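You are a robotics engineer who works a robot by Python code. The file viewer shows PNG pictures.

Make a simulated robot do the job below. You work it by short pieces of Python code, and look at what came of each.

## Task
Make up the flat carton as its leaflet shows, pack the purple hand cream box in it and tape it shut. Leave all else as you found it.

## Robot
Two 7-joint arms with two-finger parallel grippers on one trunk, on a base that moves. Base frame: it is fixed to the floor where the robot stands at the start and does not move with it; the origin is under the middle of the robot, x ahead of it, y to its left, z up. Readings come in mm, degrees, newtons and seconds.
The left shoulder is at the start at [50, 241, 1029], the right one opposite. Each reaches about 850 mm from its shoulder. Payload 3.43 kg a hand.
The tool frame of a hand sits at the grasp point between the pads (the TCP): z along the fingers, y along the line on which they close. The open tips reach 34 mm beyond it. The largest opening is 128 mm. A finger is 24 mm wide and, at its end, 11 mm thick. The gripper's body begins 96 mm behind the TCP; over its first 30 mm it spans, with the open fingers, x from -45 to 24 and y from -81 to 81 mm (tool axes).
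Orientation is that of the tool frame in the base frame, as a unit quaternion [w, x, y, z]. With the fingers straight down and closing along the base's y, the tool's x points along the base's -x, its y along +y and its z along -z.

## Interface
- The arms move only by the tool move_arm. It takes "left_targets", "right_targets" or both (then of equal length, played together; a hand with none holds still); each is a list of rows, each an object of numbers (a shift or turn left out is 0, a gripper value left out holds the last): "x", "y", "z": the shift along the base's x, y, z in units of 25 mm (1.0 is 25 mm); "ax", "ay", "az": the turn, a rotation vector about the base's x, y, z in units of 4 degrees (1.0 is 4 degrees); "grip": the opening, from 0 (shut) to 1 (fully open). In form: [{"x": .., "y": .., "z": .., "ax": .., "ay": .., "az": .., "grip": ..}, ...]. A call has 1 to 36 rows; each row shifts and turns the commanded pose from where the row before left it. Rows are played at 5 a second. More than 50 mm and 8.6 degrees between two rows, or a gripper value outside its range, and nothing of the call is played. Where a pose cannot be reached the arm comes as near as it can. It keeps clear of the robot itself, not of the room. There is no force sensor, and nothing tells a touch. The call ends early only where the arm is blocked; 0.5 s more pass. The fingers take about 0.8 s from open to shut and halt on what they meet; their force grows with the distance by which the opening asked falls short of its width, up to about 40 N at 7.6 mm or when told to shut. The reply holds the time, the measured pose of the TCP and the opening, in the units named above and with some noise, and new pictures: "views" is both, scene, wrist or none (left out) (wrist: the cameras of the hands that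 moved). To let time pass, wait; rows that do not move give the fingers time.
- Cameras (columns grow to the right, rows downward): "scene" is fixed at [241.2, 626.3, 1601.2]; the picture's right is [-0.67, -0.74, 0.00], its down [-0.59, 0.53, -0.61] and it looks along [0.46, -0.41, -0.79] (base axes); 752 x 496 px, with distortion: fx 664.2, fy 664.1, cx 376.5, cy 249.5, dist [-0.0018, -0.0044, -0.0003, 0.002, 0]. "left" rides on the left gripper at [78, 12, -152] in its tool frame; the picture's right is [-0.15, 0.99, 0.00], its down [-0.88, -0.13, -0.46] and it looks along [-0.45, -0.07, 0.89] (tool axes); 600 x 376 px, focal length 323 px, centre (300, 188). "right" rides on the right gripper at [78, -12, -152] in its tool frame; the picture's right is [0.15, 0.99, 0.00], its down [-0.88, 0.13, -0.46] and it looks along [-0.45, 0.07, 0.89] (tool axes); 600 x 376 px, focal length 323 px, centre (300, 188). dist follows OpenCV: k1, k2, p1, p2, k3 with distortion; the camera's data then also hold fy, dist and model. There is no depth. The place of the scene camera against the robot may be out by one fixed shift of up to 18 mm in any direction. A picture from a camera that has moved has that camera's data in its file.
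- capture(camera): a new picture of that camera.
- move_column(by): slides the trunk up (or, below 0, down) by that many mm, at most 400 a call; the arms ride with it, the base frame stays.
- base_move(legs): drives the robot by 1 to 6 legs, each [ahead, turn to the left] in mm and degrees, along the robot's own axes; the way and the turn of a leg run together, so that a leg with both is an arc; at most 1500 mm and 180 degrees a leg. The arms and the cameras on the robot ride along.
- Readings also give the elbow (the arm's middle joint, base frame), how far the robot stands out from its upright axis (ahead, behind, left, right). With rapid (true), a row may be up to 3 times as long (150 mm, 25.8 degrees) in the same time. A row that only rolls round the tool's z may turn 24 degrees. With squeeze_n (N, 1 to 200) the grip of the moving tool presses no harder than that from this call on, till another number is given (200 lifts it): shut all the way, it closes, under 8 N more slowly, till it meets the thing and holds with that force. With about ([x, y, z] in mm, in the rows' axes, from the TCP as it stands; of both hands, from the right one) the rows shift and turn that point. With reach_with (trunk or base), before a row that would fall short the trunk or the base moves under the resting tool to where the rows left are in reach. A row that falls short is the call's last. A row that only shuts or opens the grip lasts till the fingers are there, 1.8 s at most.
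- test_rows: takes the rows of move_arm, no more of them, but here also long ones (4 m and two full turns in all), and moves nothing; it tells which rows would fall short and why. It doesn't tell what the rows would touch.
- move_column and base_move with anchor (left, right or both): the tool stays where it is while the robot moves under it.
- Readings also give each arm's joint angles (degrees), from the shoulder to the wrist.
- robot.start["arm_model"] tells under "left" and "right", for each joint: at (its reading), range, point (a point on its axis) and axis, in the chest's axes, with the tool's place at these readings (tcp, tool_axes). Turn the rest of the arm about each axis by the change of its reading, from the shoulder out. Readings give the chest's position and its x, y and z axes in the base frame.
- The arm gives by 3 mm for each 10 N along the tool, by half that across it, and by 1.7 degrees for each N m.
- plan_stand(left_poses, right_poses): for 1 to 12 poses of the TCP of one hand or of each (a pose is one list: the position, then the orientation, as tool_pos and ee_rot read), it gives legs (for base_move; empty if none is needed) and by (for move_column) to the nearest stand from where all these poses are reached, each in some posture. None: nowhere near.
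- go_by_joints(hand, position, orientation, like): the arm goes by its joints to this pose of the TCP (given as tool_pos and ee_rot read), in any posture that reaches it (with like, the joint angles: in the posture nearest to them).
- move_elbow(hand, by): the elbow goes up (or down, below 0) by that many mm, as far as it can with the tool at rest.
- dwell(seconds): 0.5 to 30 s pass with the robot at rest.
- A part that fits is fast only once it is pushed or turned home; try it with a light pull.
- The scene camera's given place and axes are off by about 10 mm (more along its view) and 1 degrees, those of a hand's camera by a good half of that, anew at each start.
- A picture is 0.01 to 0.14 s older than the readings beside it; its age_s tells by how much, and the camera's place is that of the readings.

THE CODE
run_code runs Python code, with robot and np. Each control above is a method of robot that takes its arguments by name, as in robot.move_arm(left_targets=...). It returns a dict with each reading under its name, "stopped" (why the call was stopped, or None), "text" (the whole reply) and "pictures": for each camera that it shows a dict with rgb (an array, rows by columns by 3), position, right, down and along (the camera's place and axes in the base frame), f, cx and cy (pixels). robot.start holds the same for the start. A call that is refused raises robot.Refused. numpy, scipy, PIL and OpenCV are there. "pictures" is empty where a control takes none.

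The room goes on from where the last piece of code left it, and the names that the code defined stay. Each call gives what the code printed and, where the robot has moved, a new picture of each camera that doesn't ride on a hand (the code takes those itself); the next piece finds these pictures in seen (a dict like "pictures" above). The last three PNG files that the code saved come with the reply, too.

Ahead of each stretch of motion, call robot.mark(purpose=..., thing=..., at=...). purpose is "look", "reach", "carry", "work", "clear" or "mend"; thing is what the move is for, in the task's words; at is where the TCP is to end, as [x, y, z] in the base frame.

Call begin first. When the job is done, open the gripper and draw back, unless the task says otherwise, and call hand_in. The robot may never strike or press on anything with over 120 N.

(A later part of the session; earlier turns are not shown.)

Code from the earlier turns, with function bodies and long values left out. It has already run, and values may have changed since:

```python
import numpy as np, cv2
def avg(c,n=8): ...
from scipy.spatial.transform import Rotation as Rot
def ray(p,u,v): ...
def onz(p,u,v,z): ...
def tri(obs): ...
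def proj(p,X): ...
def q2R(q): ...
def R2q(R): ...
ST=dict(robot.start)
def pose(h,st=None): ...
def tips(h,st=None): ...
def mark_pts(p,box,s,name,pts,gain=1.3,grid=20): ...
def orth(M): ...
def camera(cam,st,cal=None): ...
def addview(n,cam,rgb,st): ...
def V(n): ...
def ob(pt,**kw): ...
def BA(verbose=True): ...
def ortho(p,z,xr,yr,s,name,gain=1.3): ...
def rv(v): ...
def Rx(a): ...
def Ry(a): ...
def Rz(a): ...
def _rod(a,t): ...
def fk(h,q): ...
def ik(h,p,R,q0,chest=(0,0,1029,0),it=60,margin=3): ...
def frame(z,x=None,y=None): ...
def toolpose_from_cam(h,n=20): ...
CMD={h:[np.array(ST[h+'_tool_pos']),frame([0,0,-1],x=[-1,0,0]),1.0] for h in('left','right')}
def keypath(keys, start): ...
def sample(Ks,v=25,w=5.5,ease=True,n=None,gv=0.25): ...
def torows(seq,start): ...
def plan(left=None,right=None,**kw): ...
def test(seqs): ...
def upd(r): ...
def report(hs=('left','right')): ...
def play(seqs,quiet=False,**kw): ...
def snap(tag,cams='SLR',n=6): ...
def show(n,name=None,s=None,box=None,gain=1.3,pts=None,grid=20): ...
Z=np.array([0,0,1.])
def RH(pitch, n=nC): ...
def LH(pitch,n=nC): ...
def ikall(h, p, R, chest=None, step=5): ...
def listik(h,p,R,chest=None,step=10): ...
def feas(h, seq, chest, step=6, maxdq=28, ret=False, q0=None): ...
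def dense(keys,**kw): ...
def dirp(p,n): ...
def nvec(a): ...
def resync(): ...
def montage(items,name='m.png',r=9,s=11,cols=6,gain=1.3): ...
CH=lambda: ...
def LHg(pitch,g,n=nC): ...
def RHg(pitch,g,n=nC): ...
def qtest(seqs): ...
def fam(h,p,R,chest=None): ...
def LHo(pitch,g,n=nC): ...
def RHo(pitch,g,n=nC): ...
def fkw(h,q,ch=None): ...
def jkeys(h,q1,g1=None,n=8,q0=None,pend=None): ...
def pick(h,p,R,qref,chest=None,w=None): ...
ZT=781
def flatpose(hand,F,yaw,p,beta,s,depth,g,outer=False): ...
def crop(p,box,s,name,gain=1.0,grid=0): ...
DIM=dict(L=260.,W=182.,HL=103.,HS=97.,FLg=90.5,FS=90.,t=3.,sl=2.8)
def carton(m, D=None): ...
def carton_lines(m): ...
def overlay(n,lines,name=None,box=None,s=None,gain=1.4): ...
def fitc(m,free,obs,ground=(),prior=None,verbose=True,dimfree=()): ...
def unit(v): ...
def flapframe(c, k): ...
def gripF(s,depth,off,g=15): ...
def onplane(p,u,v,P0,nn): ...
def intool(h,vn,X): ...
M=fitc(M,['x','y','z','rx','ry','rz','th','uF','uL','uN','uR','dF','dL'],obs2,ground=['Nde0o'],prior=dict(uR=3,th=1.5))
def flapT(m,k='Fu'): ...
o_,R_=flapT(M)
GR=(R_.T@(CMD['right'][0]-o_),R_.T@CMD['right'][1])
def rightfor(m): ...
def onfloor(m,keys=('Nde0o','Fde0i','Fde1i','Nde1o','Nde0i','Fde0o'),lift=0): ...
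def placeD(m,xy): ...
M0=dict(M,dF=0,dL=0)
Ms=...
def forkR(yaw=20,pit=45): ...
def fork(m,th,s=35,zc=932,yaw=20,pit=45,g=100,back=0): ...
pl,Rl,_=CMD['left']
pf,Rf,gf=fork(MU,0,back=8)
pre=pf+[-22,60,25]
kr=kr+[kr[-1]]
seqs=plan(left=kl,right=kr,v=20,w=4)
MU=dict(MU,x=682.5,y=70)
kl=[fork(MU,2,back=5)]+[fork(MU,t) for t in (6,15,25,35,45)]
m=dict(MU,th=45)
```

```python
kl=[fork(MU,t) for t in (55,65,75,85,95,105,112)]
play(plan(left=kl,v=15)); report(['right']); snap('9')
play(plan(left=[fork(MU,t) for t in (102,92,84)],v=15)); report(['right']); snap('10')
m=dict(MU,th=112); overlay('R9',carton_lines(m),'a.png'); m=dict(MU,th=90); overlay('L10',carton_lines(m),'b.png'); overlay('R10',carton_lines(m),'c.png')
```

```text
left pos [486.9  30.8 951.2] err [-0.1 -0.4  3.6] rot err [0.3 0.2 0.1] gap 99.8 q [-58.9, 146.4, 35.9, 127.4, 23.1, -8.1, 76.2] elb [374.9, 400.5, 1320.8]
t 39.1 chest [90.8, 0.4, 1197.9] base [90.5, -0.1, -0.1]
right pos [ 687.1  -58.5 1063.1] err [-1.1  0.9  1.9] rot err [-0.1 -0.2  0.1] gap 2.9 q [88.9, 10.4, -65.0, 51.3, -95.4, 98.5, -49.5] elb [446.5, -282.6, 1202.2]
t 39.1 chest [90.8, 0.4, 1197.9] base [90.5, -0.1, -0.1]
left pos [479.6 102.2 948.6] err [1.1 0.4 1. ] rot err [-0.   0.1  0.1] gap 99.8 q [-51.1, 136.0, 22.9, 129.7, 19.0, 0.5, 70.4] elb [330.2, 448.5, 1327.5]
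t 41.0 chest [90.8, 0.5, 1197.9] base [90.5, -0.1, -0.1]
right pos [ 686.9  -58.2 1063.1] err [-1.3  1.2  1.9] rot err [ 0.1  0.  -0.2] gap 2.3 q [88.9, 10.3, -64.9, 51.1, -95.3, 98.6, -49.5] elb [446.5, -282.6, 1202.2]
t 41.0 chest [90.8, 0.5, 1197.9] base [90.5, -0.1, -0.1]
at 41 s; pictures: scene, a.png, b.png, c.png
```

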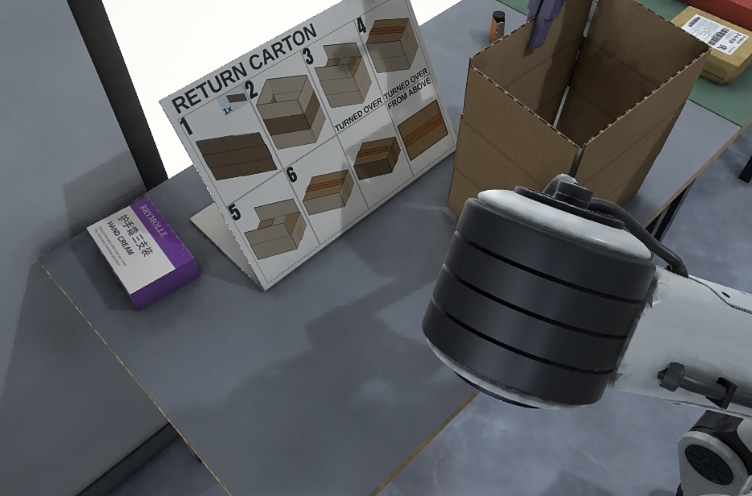

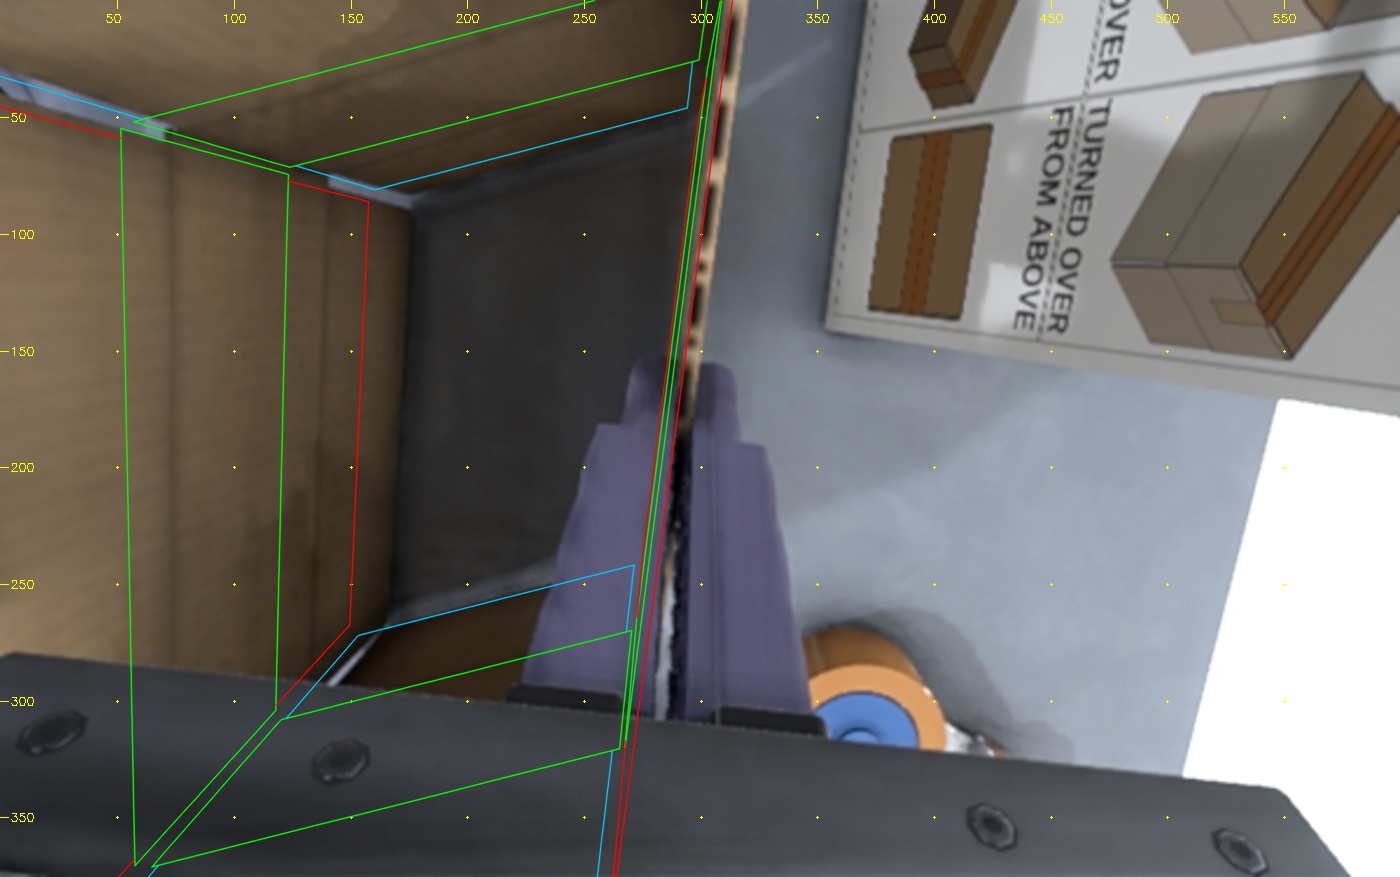

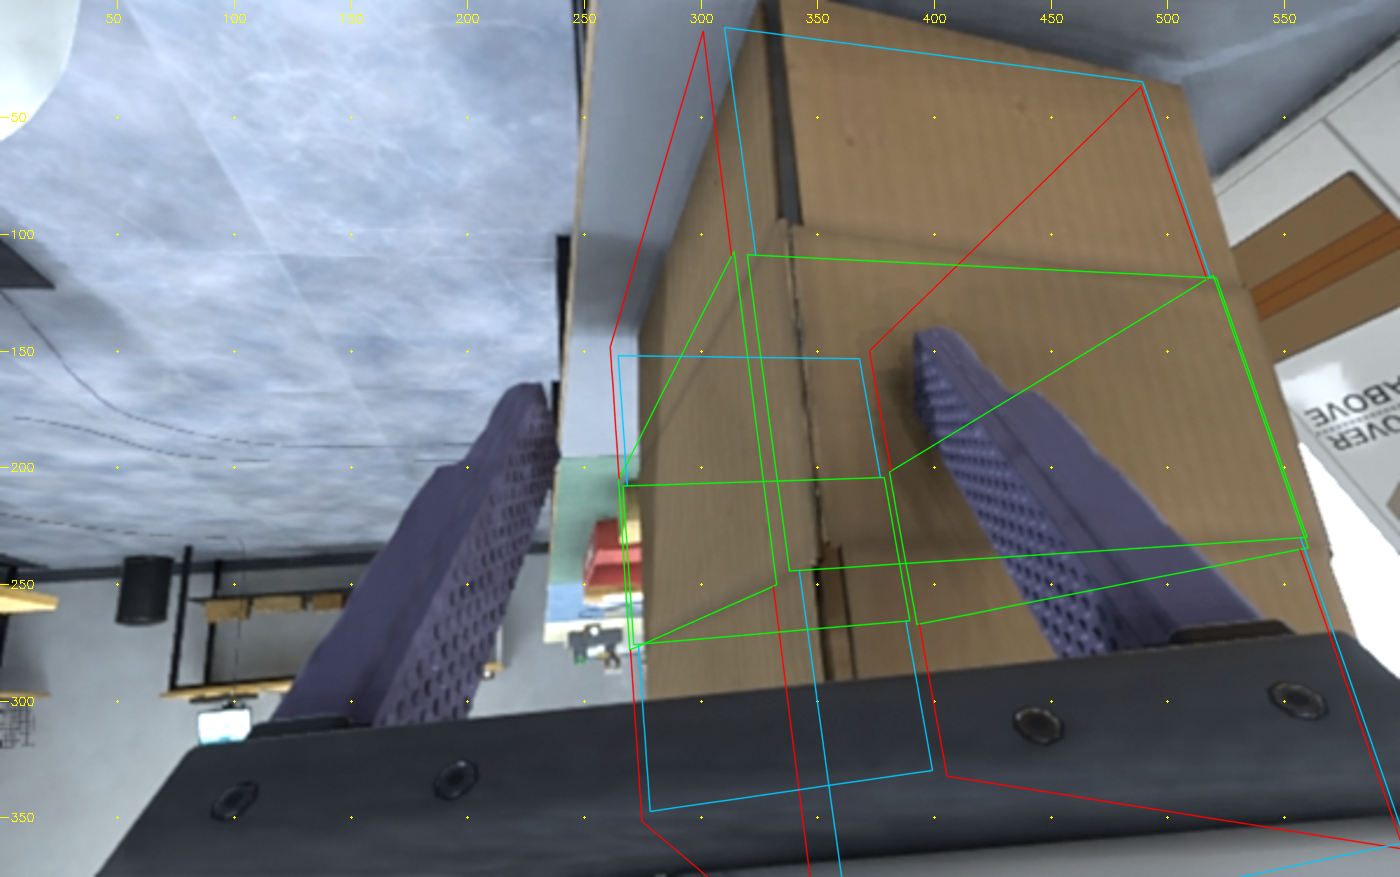

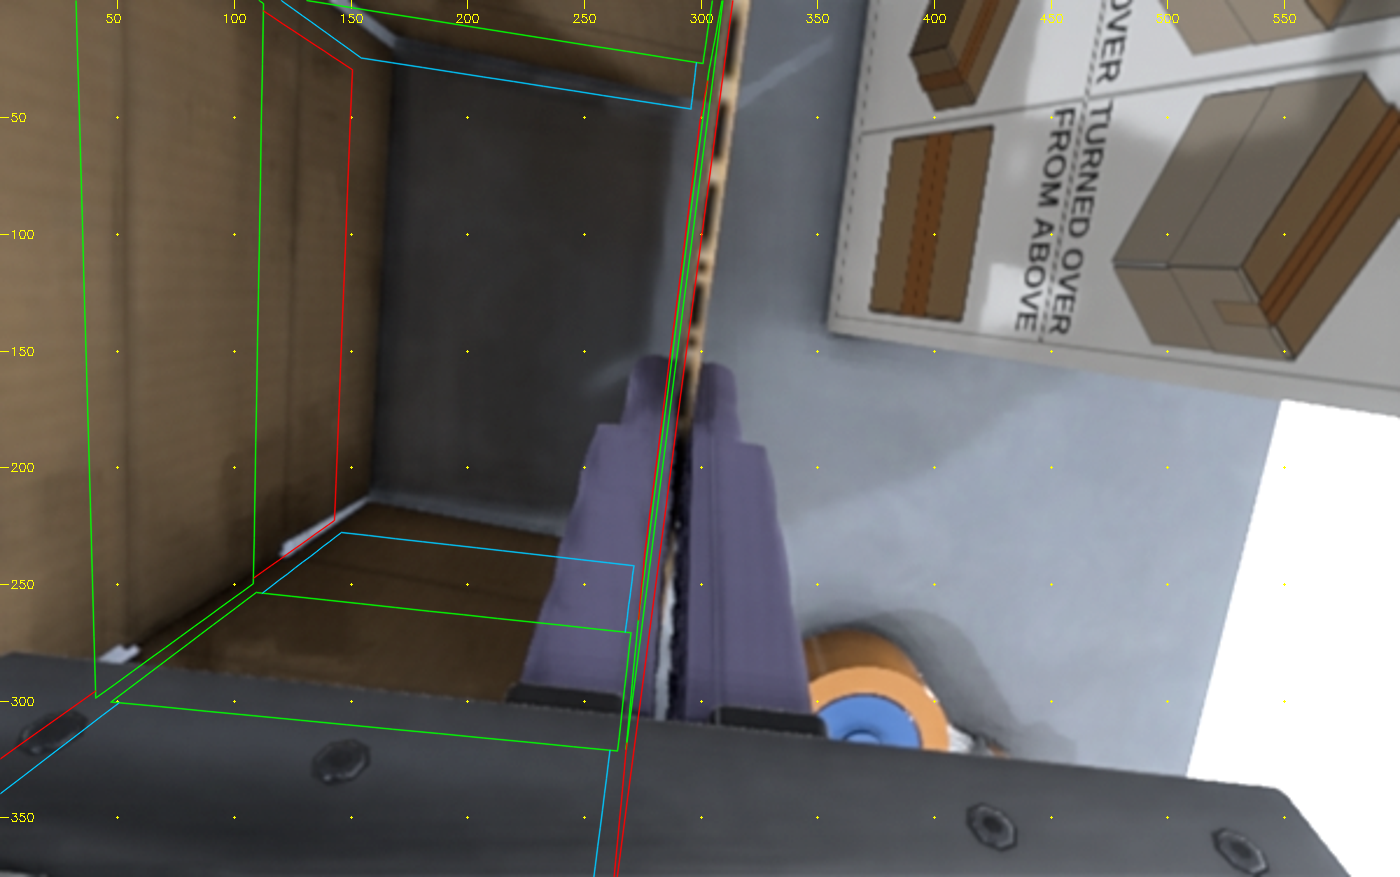

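```python
show('S10','a.png',box=(430,0,730,240),gain=1.8); show('L10','b.png',box=(250,0,600,300),gain=1.8); show('R10','c.png',box=(0,0,330,300),gain=2.5)
```

```text
at 41 s; pictures: a.png, b.png, c.png
```

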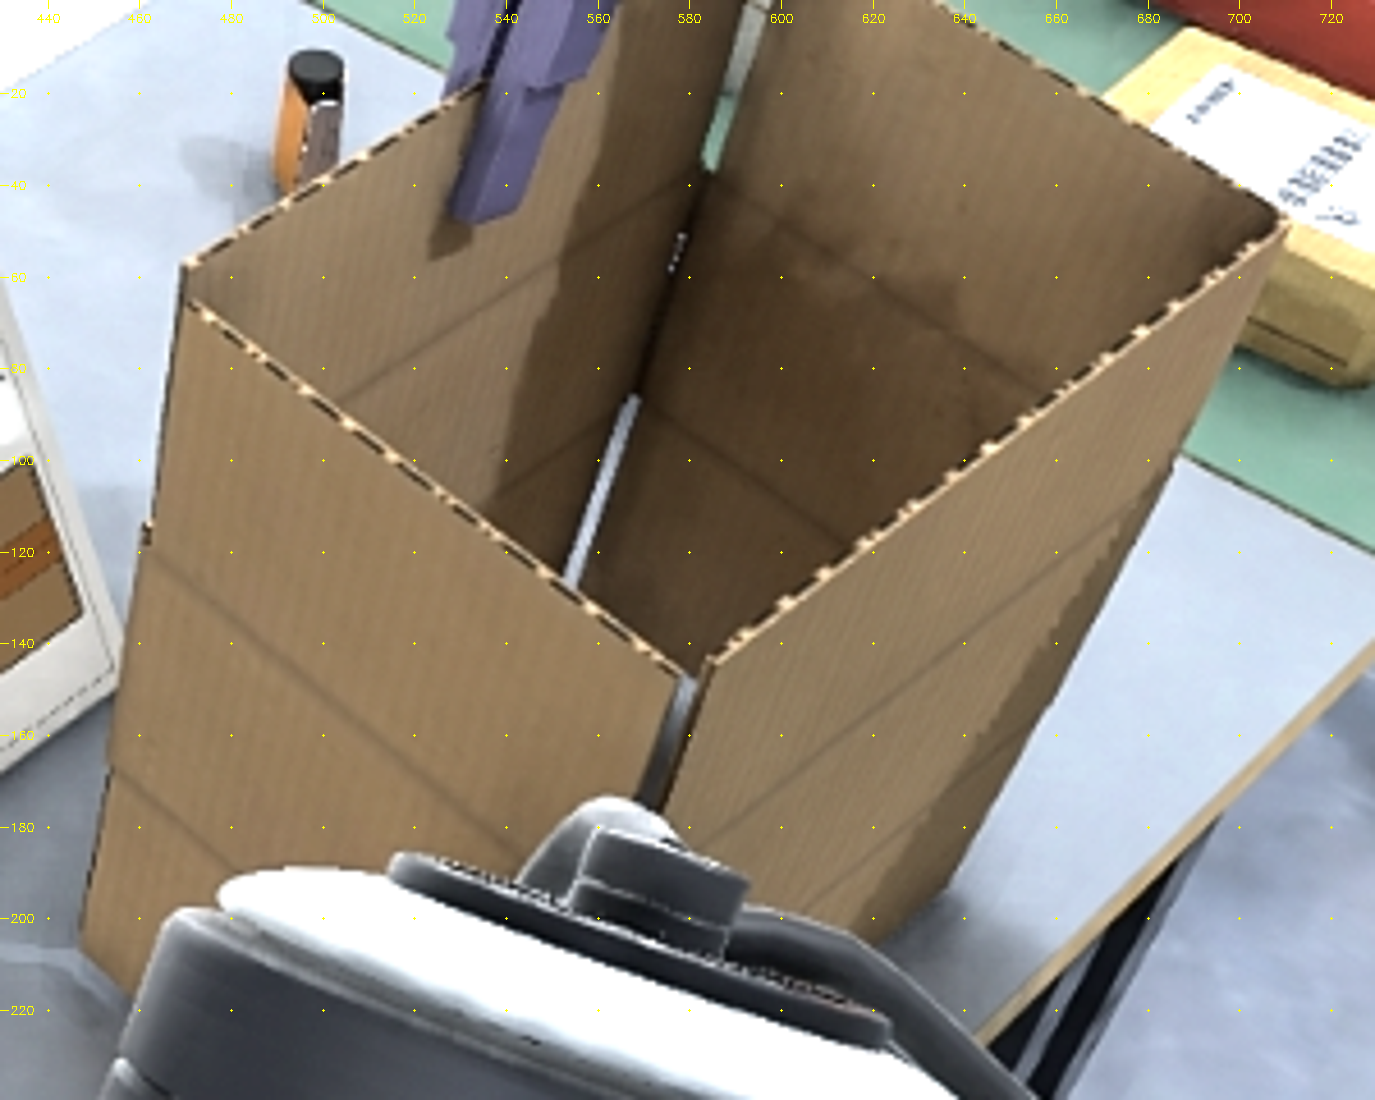

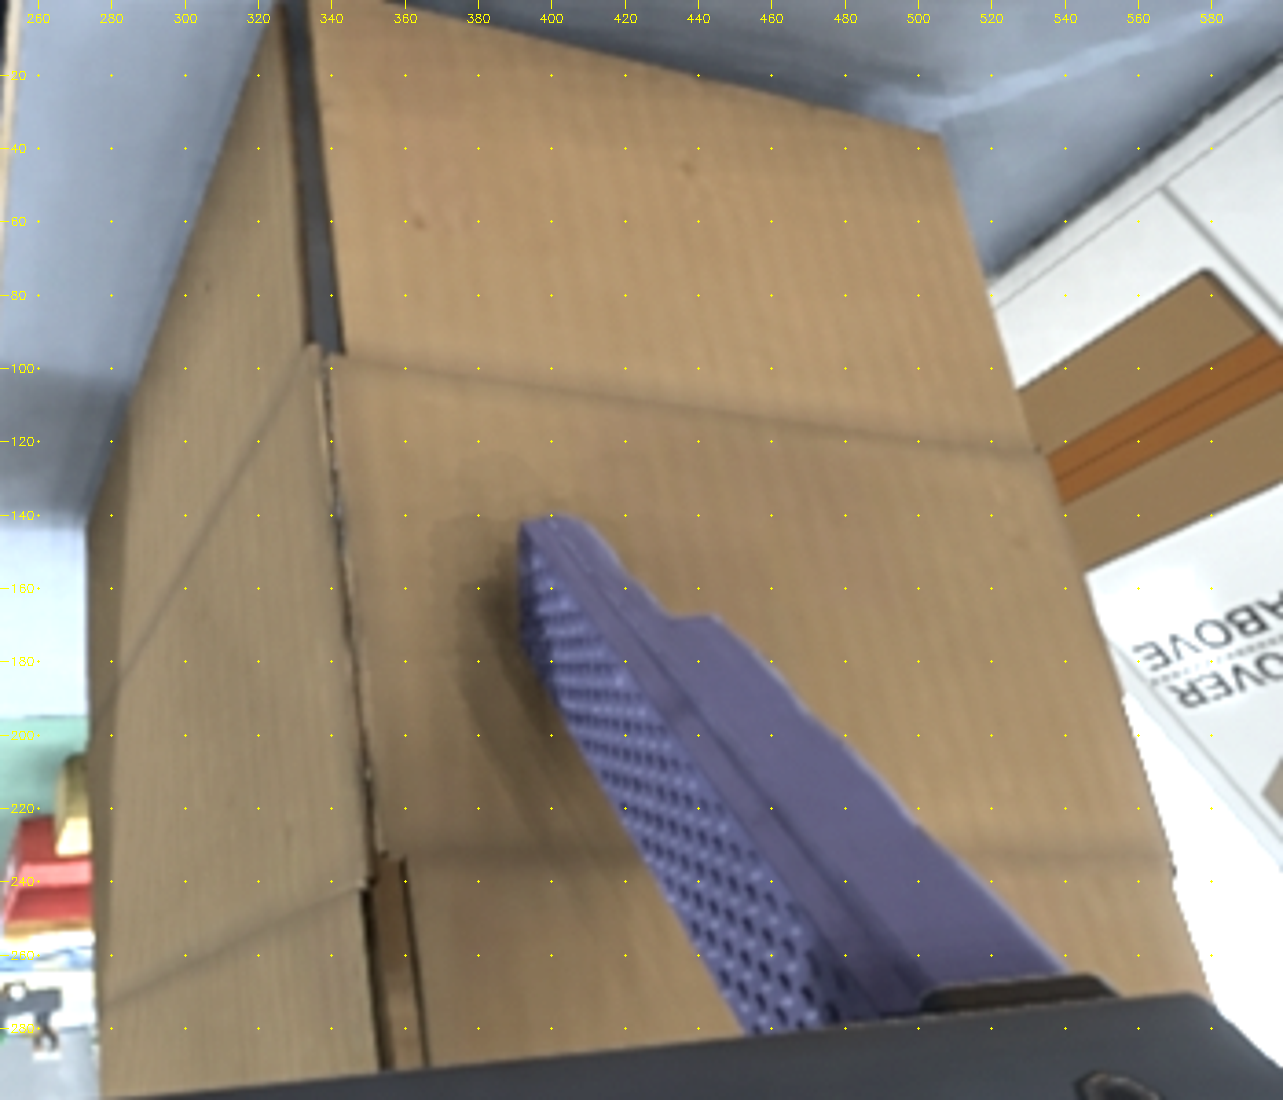

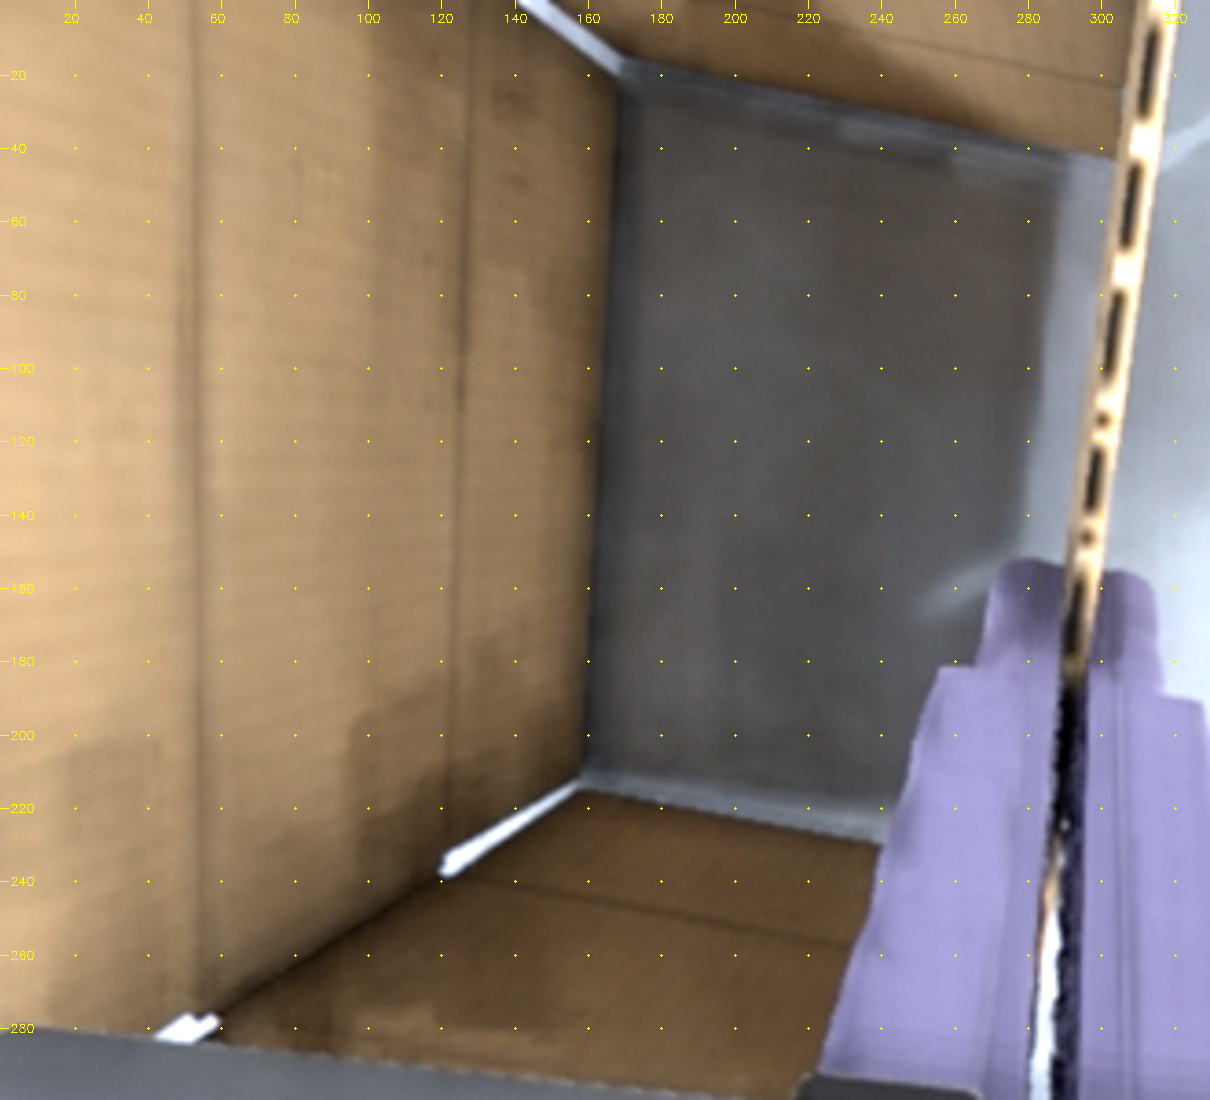

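```python
obs=[('S10','Fue1o',469,57),('S10','Lue0o',469.5,66),('S10','Lue1o',577.5,148),('S10','Nue0o',585.5,145),('S10','Nue1o',711,48.5),('S10','Fuh1o',460.5,114),('S10','Luh0o',460,119),('S10','Ldh0o',453,166.5),('S10','Lde0o',447,205.5),('S10','Nuh1o',685.5,101),('S10','Nde1o',636.5,192.5),('S10','Fuh0i',584,36.5),('S10','Fdh0i',568,86),
('L10','Lde0o',506,36.5),('L10','Ldh0o',535,123),('L10','Luh0o',569,235),('L10','Ldh1o',338.5,97.5),('L10','Luh1o',353,232),('L10','Ndh0o',334,93.5),('L10','Nuh0o',348.5,242),('L10','Nde1o',273,142),('L10','Nuh1o',275,274.5),('L10','Ndh1o',274,198),
('R10','Nde0i',168,20),('R10','Lde1i',168.5,15),('R10','Nde1i',156,211),('R10','Rde0i',159,214),('R10','Ndh1i',121,237),('R10','Nuh1i',54,277),('R10',('Fue0o','Fue1o'),302,140),('R10',('Fue0o','Fue1o'),320,10)]
M=fitc(dict(MU,th=85),['x','y','z','rx','ry','rz','th','uF','uL','uN','dL','dN'],obs,dimfree=['L','W','HL','HS','FLg','FS','sl'])
c=carton(M); print([(k,round(c[k][2],1)) for k in('Fde0i','Fde1i','Nde0i','Nde1i')])
```

```text
{'x': 685.7, 'y': 76.1, 'z': 929.8, 'rx': -0.0, 'ry': -3.0, 'rz': 0.0, 'th': 87.4, 'uF': -4.7, 'uL': -3.8, 'uN': 1.9, 'uR': 0.0, 'dF': 0.0, 'dL': -0.8, 'dN': 0.7, 'dR': 0.0} {'L': 255.7, 'W': 177.6, 'HL': 102.3, 'HS': 93.8, 'FLg': 87.8, 'FS': 90.6, 'sl': 2.8}
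[('S10', 'Nue0o', [1.3, -1.8]), ('S10', 'Fuh1o', [2.4, -0.7]), ('S10', 'Luh0o', [2.5, -1.2]), ('S10', 'Ldh0o', [1.4, -1.2]), ('S10', 'Lde0o', [1.4, 0.6]), ('S10', 'Fdh0i', [-1.2, 2.7]), ('L10', 'Luh0o', [1.5, -1.0]), ('L10', 'Ldh1o', [1.6, -1.0]), ('L10', 'Nuh0o', [-0.6, -1.9]), ('L10', 'Ndh1o', [-0.3, 1.7]), ('R10', 'Nde0i', [-1.5, -0.5]), ('R10', 'Ndh1i', [0.8, -2.1])] []
[('Fde0i', np.float64(788.2)), ('Fde1i', np.float64(788.0)), ('Nde0i', np.float64(778.7)), ('Nde1i', np.float64(778.9))]
at 41 s; pictures: none, as the robot has not moved
```

```python
DIM.update(L=256.5,W=178.,HL=102.5,HS=96.,FLg=90.,FS=90.)
Cx,Cy=597,-48
def inward(h,pit,yaw=0,top=True):
    sg=-1 if h=='left' else 1
    hz=np.array([np.sin(np.radians(yaw)),sg*np.cos(np.radians(yaw)),0]); zz=hz*np.cos(np.radians(pit))-Z*np.sin(np.radians(pit))
    xx=hz*np.sin(np.radians(pit))+Z*np.cos(np.radians(pit))
    return frame(zz,x=xx if top else -xx)
for top in (True,False):
  for tip in ([Cx,Cy+145,1040],[Cx,Cy+80,940]):
    R=inward('left',50,0,top); print(top,tip); listik('left',np.array(tip)-34*R[:,2],R,step=15)
R=inward('right',50); print('right'); listik('right',np.array([Cx,Cy-145,1040])-34*R[:,2],R,step=15); print(ST['right_joint angles'])
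```

```text
True [597, 97, 1040]
30 [  55.   23.  -20.   90.   81. -109.  137.] [ 388.  358. 1049.] 6
30 [ 55.  23. -20.  90. -99. 109. -43.] [ 388.  358. 1049.] 6
45 [ 61.  33. -34.  90.  92. -98. 138.] [ 382.  400. 1081.] 17
45 [ 61.  33. -34.  90. -88.  98. -42.] [ 382.  400. 1081.] 17
60 [ 69.  41. -49.  90. 102. -88. 136.] [ 375.  431. 1123.] 27
60 [ 69.  41. -49.  90. -78.  88. -44.] [ 375.  431. 1123.] 27
75 [ 81.  46. -69.  90. 113. -77. 133.] [ 369.  451. 1171.] 38
75 [ 81.  46. -69.  90. -67.  77. -47.] [ 369.  451. 1171.] 38
90 [ 97.  48. -91.  90. 125. -68. 127.] [ 363.  458. 1223.] 39
90 [ 97.  48. -91.  90. -55.  68. -53.] [ 363.  458. 1223.] 47
105 [ 112.   46. -112.   90.  139.  -60.  119.] [ 358.  450. 1275.] 25
105 [ 112.   46. -112.   90.  -41.   60.  -61.] [ 358.  450. 1275.] 35
120 [ 124.   40. -131.   90.  156.  -54.  109.] [ 354.  430. 1323.] 8
120 [ 124.   40. -131.   90.  -24.   54.  -71.] [ 354.  430. 1323.] 16
120 [-56. 140.  49.  90. 156. -54. 109.] [ 354.  430. 1323.] 7
120 [-56. 140.  49.  90. -24.  54. -71.] [ 354.  430. 1323.] 7
True [597, 32, 940]
15 [  41.    7.  -14.   90.   59. -108.  128.] [358. 277. 978.] 7
15 [  41.    7.  -14.   90. -121.  108.  -52.] [358. 277. 978.] 7
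30 [ 45.  17. -26.  90.  71. -98. 132.] [364. 325. 998.] 17
30 [  45.   17.  -26.   90. -109.   98.  -48.] [364. 325. 998.] 17
45 [ 51.  26. -39.  90.  81. -88. 135.] [ 371.  366. 1030.] 27
45 [ 51.  26. -39.  90. -99.  88. -45.] [ 371.  366. 1030.] 27
60 [ 59.  33. -54.  90.  92. -77. 136.] [ 378.  398. 1072.] 36
60 [ 59.  33. -54.  90. -88.  77. -44.] [ 378.  398. 1072.] 38
75 [ 71.  38. -72.  90. 102. -67. 134.] [ 385.  417. 1120.] 38
75 [ 71.  38. -72.  90. -78.  67. -46.] [ 385.  417. 1120.] 48
90 [ 84.  40. -91.  90. 115. -56. 130.] [ 392.  424. 1172.] 42
90 [ 84.  40. -91.  90. -65.  56. -50.] [ 392.  424. 1172.] 54
105 [  97.   38. -110.   90.  130.  -47.  123.] [ 397.  416. 1223.] 34
105 [  97.   38. -110.   90.  -50.   47.  -57.] [ 397.  416. 1223.] 37
120 [ 108.   33. -127.   90.  149.  -40.  111.] [ 401.  396. 1272.] 15
120 [ 108.   33. -127.   90.  -31.   40.  -69.] [ 401.  396. 1272.] 20
135 [ 117.   26. -142.   90.   -8.   37.  -85.] [ 403.  364. 1313.] 5
False [597, 97, 1040]
30 [  55.   23.  -20.   90.   81. -109.  -43.] [ 388.  358. 1049.] 6
30 [ 55.  23. -20.  90. -99. 109. 137.] [ 388.  358. 1049.] 6
45 [ 61.  33. -34.  90.  92. -98. -42.] [ 382.  400. 1081.] 17
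45 [ 61.  33. -34.  90. -88.  98. 138.] [ 382.  400. 1081.] 17
60 [ 69.  41. -49.  90. 102. -88. -44.] [ 375.  431. 1123.] 27
60 [ 69.  41. -49.  90. -78.  88. 136.] [ 375.  431. 1123.] 27
75 [ 81.  46. -69.  90. 113. -77. -47.] [ 369.  451. 1171.] 38
75 [ 81.  46. -69.  90. -67.  77. 133.] [ 369.  451. 1171.] 38
90 [ 97.  48. -91.  90. 125. -68. -53.] [ 363.  458. 1223.] 39
90 [ 97.  48. -91.  90. -55.  68. 127.] [ 363.  458. 1223.] 45
105 [ 112.   46. -112.   90.  139.  -60.  -61.] [ 358.  450. 1275.] 25
105 [ 112.   46. -112.   90.  -41.   60.  119.] [ 358.  450. 1275.] 35
120 [ 124.   40. -131.   90.  156.  -54.  -71.] [ 354.  430. 1323.] 8
120 [ 124.   40. -131.   90.  -24.   54.  109.] [ 354.  430. 1323.] 16
120 [-56. 140.  49.  90. 156. -54. -71.] [ 354.  430. 1323.] 7
120 [-56. 140.  49.  90. -24.  54. 109.] [ 354.  430. 1323.] 7
False [597, 32, 940]
15 [  41.    7.  -14.   90.   59. -108.  -52.] [358. 277. 978.] 7
15 [  41.    7.  -14.   90. -121.  108.  128.] [358. 277. 978.] 7
30 [ 45.  17. -26.  90.  71. -98. -48.] [364. 325. 998.] 17
30 [  45.   17.  -26.   90. -109.   98.  132.] [364. 325. 998.] 17
45 [ 51.  26. -39.  90.  81. -88. -45.] [ 371.  366. 1030.] 27
45 [ 51.  26. -39.  90. -99.  88. 135.] [ 371.  366. 1030.] 27
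60 [ 59.  33. -54.  90.  92. -77. -44.] [ 378.  398. 1072.] 38
60 [ 59.  33. -54.  90. -88.  77. 136.] [ 378.  398. 1072.] 36
75 [ 71.  38. -72.  90. 102. -67. -46.] [ 385.  417. 1120.] 48
75 [ 71.  38. -72.  90. -78.  67. 134.] [ 385.  417. 1120.] 38
90 [ 84.  40. -91.  90. 115. -56. -50.] [ 392.  424. 1172.] 49
90 [ 84.  40. -91.  90. -65.  56. 130.] [ 392.  424. 1172.] 42
105 [  97.   38. -110.   90.  130.  -47.  -57.] [ 397.  416. 1223.] 34
105 [  97.   38. -110.   90.  -50.   47.  123.] [ 397.  416. 1223.] 37
120 [ 108.   33. -127.   90.  149.  -40.  -69.] [ 401.  396. 1272.] 15
120 [ 108.   33. -127.   90.  -31.   40.  111.] [ 401.  396. 1272.] 20
135 [ 117.   26. -142.   90.   -8.   37.   95.] [ 403.  364. 1313.] 5
right
-150 [ 131.   -8.  146.   85. -114.  -87.   42.] [ 384. -208. 1388.] 1
-150 [ 131.   -8.  146.   85.   66.   87. -138.] [ 384. -208. 1388.] 1
-135 [ 125.  -16.  134.   85. -104.  -97.   38.] [ 397. -171. 1358.] 7
-135 [ 125.  -16.  134.   85.   76.   97. -142.] [ 397. -171. 1358.] 7
-120 [ 116.  -22.  120.   85.  -93. -107.   37.] [ 409. -143. 1318.] 1
-120 [ 116.  -22.  120.   85.   87.  107. -143.] [ 409. -143. 1318.] 1
30 [  54.   32.  -14.   85.   85. -114.  127.] [ 366. -402. 1058.] 1
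30 [ 54.  32. -14.  85. -95. 114. -53.] [ 366. -402. 1058.] 1
45 [  58.   42.  -28.   85.   96. -104.  127.] [ 352. -440. 1088.] 11
45 [ 58.  42. -28.  85. -84. 104. -53.] [ 352. -440. 1088.] 11
60 [ 67.  50. -45.  85. 107. -94. 125.] [ 340. -468. 1128.] 21
60 [ 67.  50. -45.  85. -73.  94. -55.] [ 340. -468. 1128.] 21
75 [ 80.  55. -67.  85. 118. -84. 121.] [ 331. -485. 1174.] 31
75 [ 80.  55. -67.  85. -62.  84. -59.] [ 331. -485. 1174.] 31
90 [ 98.  57. -93.  85. 130. -76. 115.] [ 324. -490. 1223.] 34
90 [ 98.  57. -93.  85. -50.  76. -65.] [ 324. -490. 1223.] 39
105 [ 115.   54. -118.   85.  143.  -69.  107.] [ 321. -482. 1272.] 21
105 [ 115.   54. -118.   85.  -37.   69.  -73.] [ 321. -482. 1272.] 29
105 [-65. 126.  62.  85. 143. -69. 107.] [ 321. -482. 1272.] 1
105 [-65. 126.  62.  85. -37.  69. -73.] [ 321. -482. 1272.] 1
120 [ 128.   48. -139.   85.  158.  -64.   97.] [ 321. -463. 1318.] 6
120 [ 128.   48. -139.   85.  -22.   64.  -83.] [ 321. -463. 1318.] 8
120 [-52. 132.  41.  85. 158. -64.  97.] [ 321. -463. 1318.] 6
120 [-52. 132.  41.  85. -22.  64. -83.] [ 321. -463. 1318.] 14
135 [-45. 140.  24.  85.  -6.  61. -94.] [ 325. -432. 1358.] 7
[88.9, 10.3, -64.9, 51.1, -95.3, 98.6, -49.5]
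at 41 s; pictures: none, as the robot has not moved
```

```python
Rl=inward('left',50); preL=np.array([Cx,Cy+165,1050])-34*Rl[:,2]
x=pick('left',preL,Rl,np.array([61,33,-34,90,-88,98,-42])); print(x)
kj=jkeys('left',x[1],0.5,n=10,pend=(preL,Rl))
for k in kj: print(k[0],np.round(k[1][:,2],2),np.round(k[1][:,0],2),'tips',np.round(k[0]+k[1]@[0,60,34]),np.round(k[0]+k[1]@[0,-60,34]))
deep=(np.array([Cx,32,940])-34*Rl[:,2],Rl,0.5); deep2=(np.array([Cx-90,-50,1030])-34*Rl[:,2],Rl,0.5)
test(plan(left=kj,w=8,v=40)); test(plan(left=kj+[deep,deep2],w=8,v=40))
```

```text
(45, array([ 61.4,  34.8, -32.4,  89.3, -86.3,  99.9, -43.7]), array([ 378.4,  409.3, 1087.9]), np.float64(15.055081363712247))
[ 525.7  145.7 1007.5] [ 0.3 -0.7 -0.6] [ 0.1  0.7 -0.7] tips [ 593.  133. 1006.] [482. 110. 968.]
[ 545.6  189.1 1057. ] [ 0.4 -0.8 -0.5] [ 0.4  0.7 -0.6] tips [ 608.  166. 1076.] [ 512.  161. 1004.]
[ 549.2  227.1 1088.5] [ 0.4 -0.8 -0.4] [ 0.7  0.6 -0.4] tips [ 599.  193. 1123.] [ 529.  207. 1026.]
[ 546.   254.1 1100.8] [ 0.4 -0.8 -0.4] [ 0.8  0.5 -0.1] tips [ 579.  211. 1143.] [ 542.  242. 1033.]
[ 543.5  266.2 1097.5] [ 0.4 -0.8 -0.4] [0.9 0.4 0.1] tips [ 558.  214. 1141.] [ 556.  260. 1030.]
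[ 546.3  261.7 1085.1] [ 0.3 -0.9 -0.4] [0.9 0.2 0.4] tips [ 541.  205. 1123.] [ 573.  259. 1022.]
[ 555.1  242.1 1071.2] [ 0.2 -0.9 -0.4] [ 0.8 -0.1  0.6] tips [ 530.  184. 1099.] [ 596.  240. 1015.]
[ 568.3  211.1 1062.2] [ 0.1 -0.9 -0.5] [ 0.6 -0.3  0.7] tips [ 526.  158. 1074.] [ 620.  206. 1016.]
[ 583.2  174.8 1062.7] [ 0.  -0.8 -0.6] [ 0.3 -0.6  0.8] tips [ 528.  134. 1056.] [ 641.  162. 1028.]
[ 597.   138.9 1076. ] [ 0.  -0.6 -0.8] [ 0.  -0.8  0.6] tips [ 537.  117. 1050.] [ 657.  117. 1050.]
TEST 28 rows: every row is in reach
TEST 35 rows: left hand would fall short: row 30, 31, 32, 33, 34 (row 30: joint 1, 2 at its end (1 is at the shoulder); short by 16.0 mm and 0.0 degrees; another posture of the arm reaches the last pose; with reach_with the robot looks for a place from which the rows are in reach)
at 41 s; pictures: scene
```

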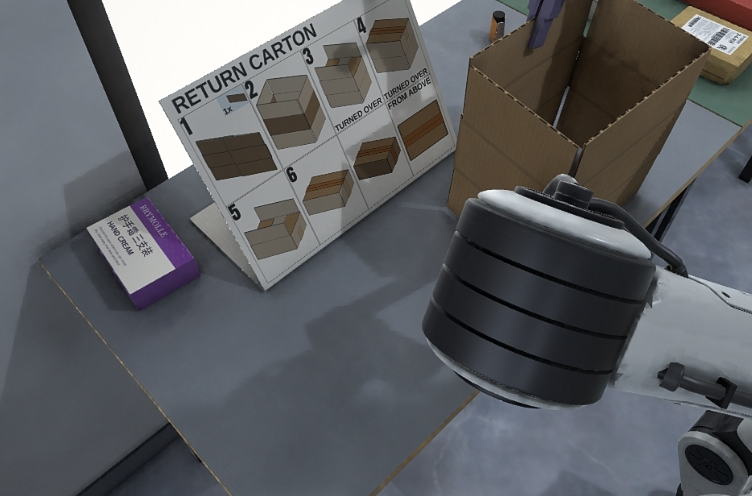

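```python
robot.mark(purpose='clear',thing='flat carton',at=list(CMD['left'][0]+[8,35,15]))
play(plan(left=[(CMD['left'][0]+[8,35,15],None,0.5)],right=[(CMD['right'][0]+[0,0,-7],None,0)],v=14))
snap('11'); overlay('S11',carton_lines(M),'a.png',box=(430,0,730,240)); overlay('R11',carton_lines(M),'b.png',gain=2)
```

```text
left pos [486.2 137.6 964.2] err [-0.3  0.8  1.6] rot err [-0.1  0.   0.1] gap 63.9 q [-42.3, 134.6, 13.9, 128.3, 18.2, 8.7, 70.0] elb [302.6, 457.3, 1346.8]
right pos [ 688.1  -59.7 1055.5] err [-0.1 -0.3  1.3] rot err [ 0.1  0.1 -0.1] gap 2.3 q [88.2, 10.7, -65.1, 51.6, -95.4, 98.0, -49.5] elb [446.2, -282.5, 1196.6]
t 42.5 chest [90.8, 0.4, 1197.9] base [90.5, -0.1, -0.1]
at 42 s; pictures: scene, a.png, b.png
```

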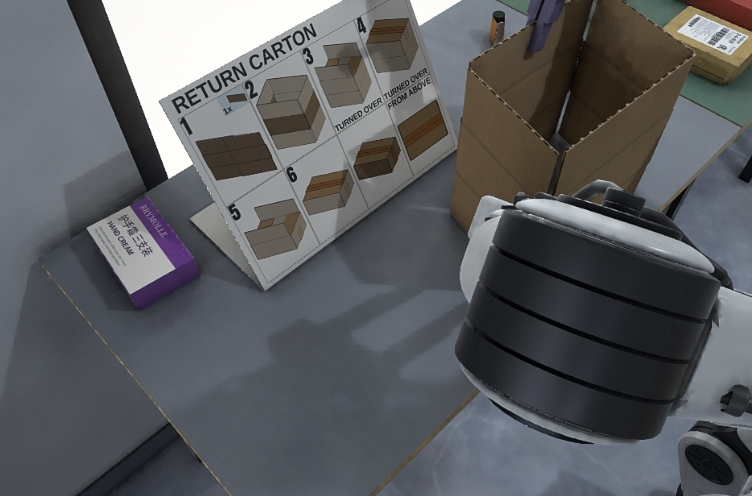

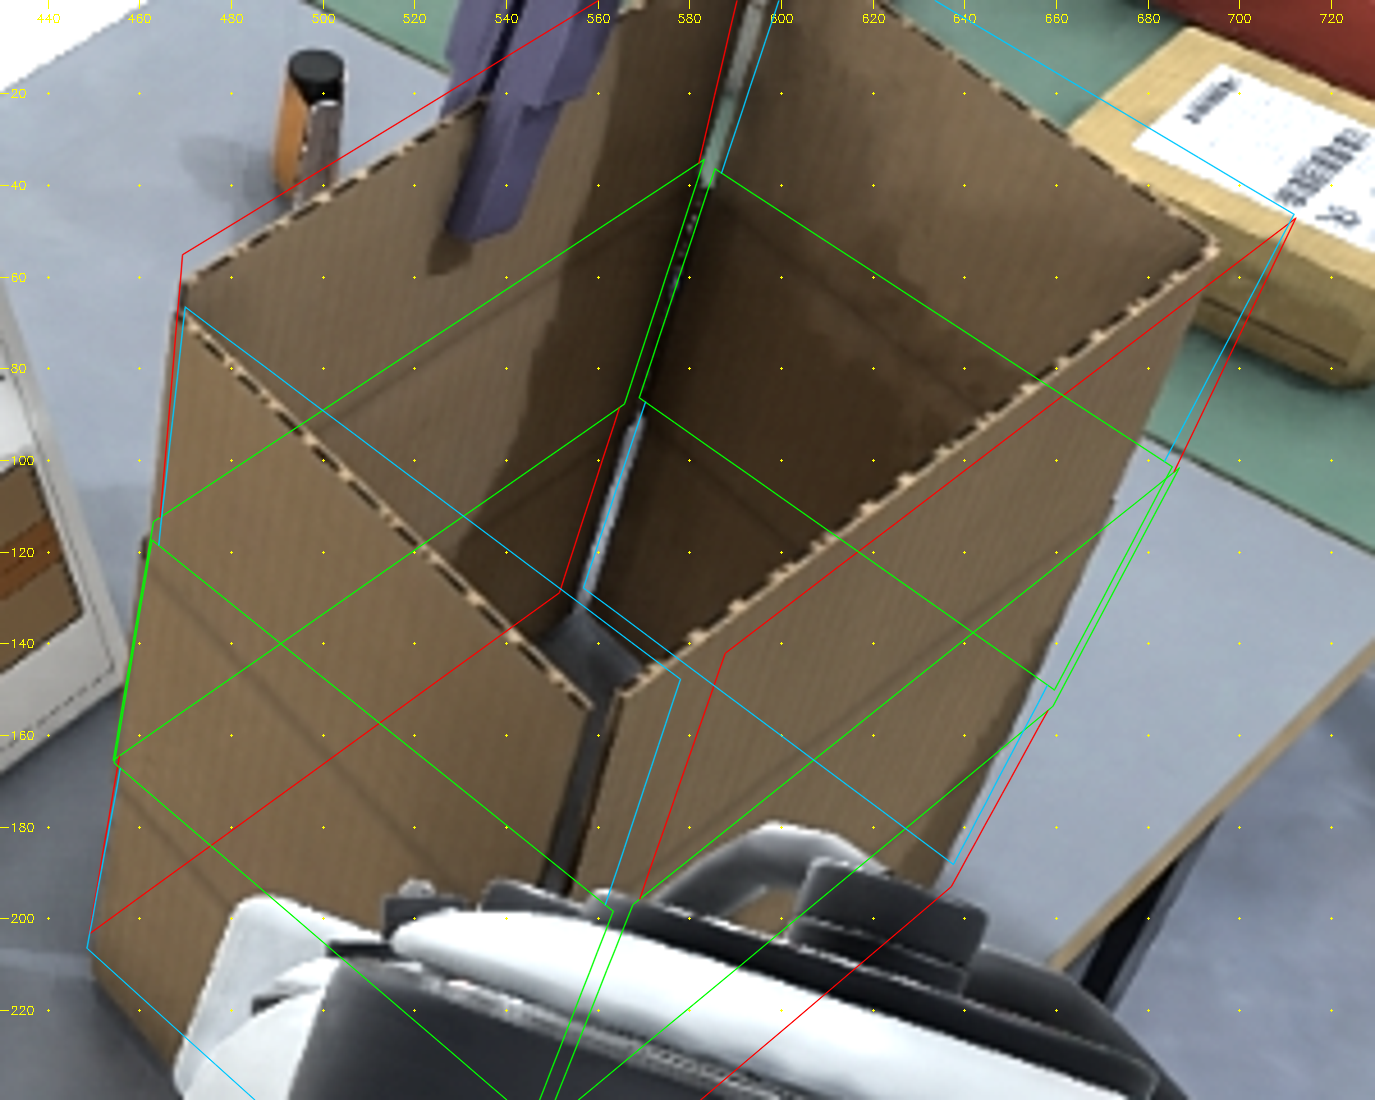

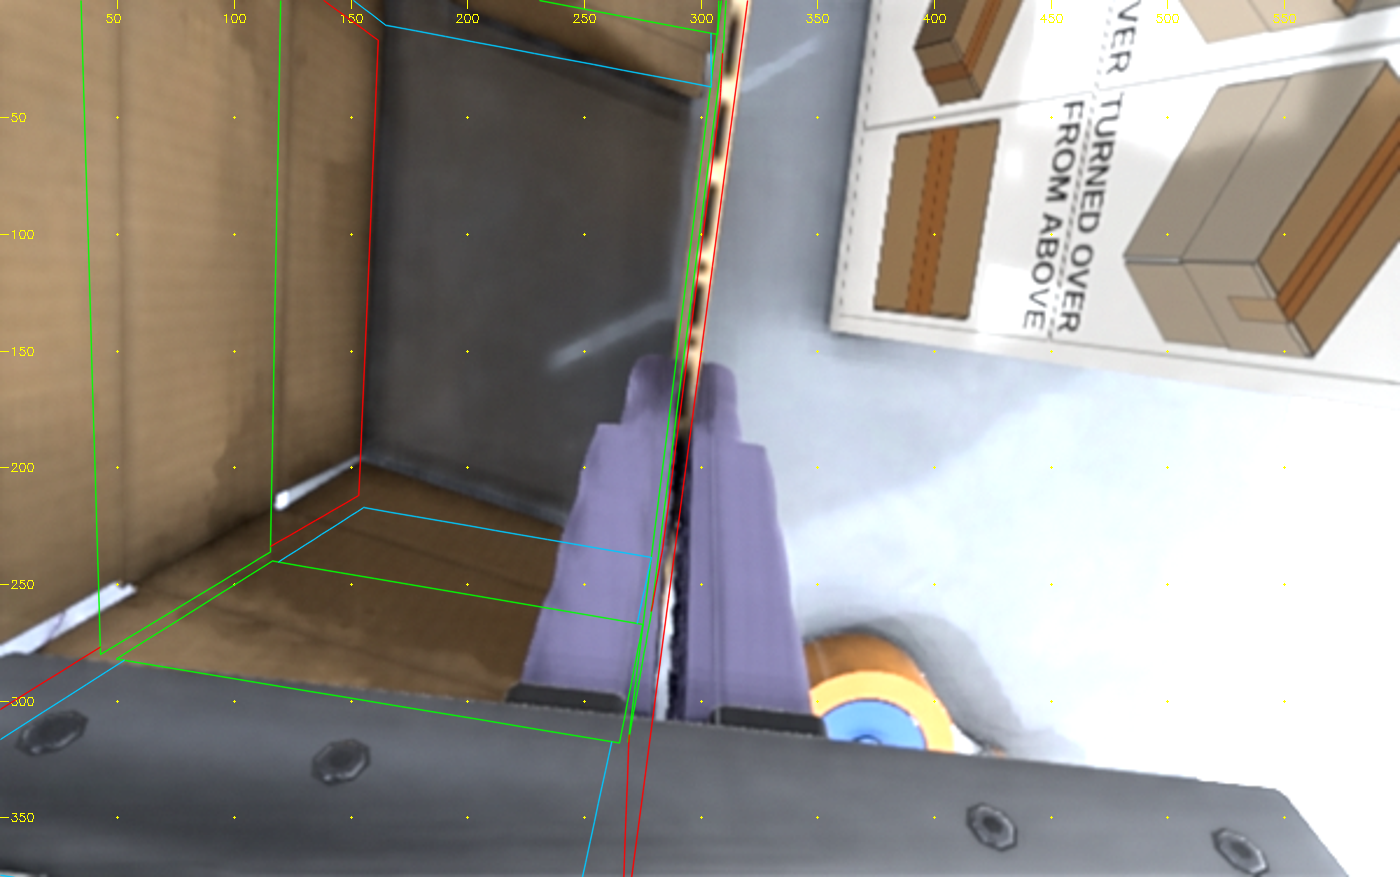

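```python
obs=[('S11','Fue1o',469.5,61.5),('S11','Lue0o',467.5,68),('S11','Lue1o',558,155),('S11','Nue0o',565,151.5),('S11','Nue1o',695.5,53.5),('S11','Fuh0i',583.5,40),('S11','Fdh0i',569.5,90),('S11','Nuh1o',672.5,108.5),('S11','Lde0o',449,211),('R11','Nde1i',153,195),('R11','Ndh1i',118.5,214),('R11','Nuh1i',54,251.5),('R11',('Fue0o','Fue1o'),302,140),('R11',('Fue0o','Fue1o'),320,10)]
M=fitc(M,['x','y','z','rx','ry','rz','th','uF','uL','uN'],obs)
obs9=[('R9','Nde0i',176.5,89),('R9','Ndh0i',139.5,79),('R9','Nuh0i',71,58),('R9','Nde1i',166,262),('R9',('Fue0o','Fue1o'),302,140),('R9',('Fue0o','Fue1o'),320,10)]
fitc(dict(M,th=112),['x','y','z','ry','th'],obs9,prior=dict(x=3,y=2,z=3))
print('finger A corner',[t for t in tips('left')])
def fork(m,th,s=35,zc=932,yaw=20,pit=45,g=100,back=0):
    t=np.radians(th); H1=np.array([m['x'],m['y'],zc]); K=H1+178*np.array([-np.sin(t),np.cos(t),0])+3*np.array([np.cos(t),np.sin(t),0])
    a=np.radians(max(th,yaw)); R=forkR(yaw,pit); cor=K+s*np.array([np.sin(a),-np.cos(a),0])
    return cor+12*R[:,0]-34*R[:,2]-g/2*R[:,1]+back*R[:,1],R,g/128
kl=[fork(M,t) for t in (76,88,100,110,120,129)]; test(plan(left=kl))
show('L11','a.png')
```

```text
{'x': 687.1, 'y': 73.0, 'z': 918.8, 'rx': -0.6, 'ry': -0.5, 'rz': -0.4, 'th': 78.8, 'uF': -1.1, 'uL': -0.8, 'uN': 1.0, 'uR': 0.0, 'dF': 0.0, 'dL': -0.8, 'dN': 0.7, 'dR': 0.0} {}
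[('S11', 'Fdh0i', [-0.8, 2.6]), ('S11', 'Lde0o', [2.4, -0.0])] []
{'x': 690.0, 'y': 70.6, 'z': 926.0, 'rx': -0.6, 'ry': -2.2, 'rz': -0.4, 'th': 113.2, 'uF': -1.1, 'uL': -0.8, 'uN': 1.0, 'uR': 0.0, 'dF': 0.0, 'dL': -0.8, 'dN': 0.7, 'dR': 0.0} {}
[('R9', 'Nde0i', [-1.7, 0.6]), ('R9', 'Ndh0i', [1.9, -1.5]), ('R9', 'Nuh0i', [2.6, -0.6]), ('R9', 'Nde1i', [-3.0, 5.5])] []
finger A corner [array([467.4,  96.1, 948.7]), array([527.4, 118. , 948.7]), array([461.5, 112. , 931.7]), array([521.5, 133.9, 931.7])]
TEST 9 rows: left hand would fall short: row 9 (row 9: joint 1, 2 at its end (1 is at the shoulder); short by 9.0 mm and 0.0 degrees; another posture of the arm reaches the last pose; with reach_with the robot looks for a place from which the rows are in reach)
at 42 s; pictures: scene, a.png
```

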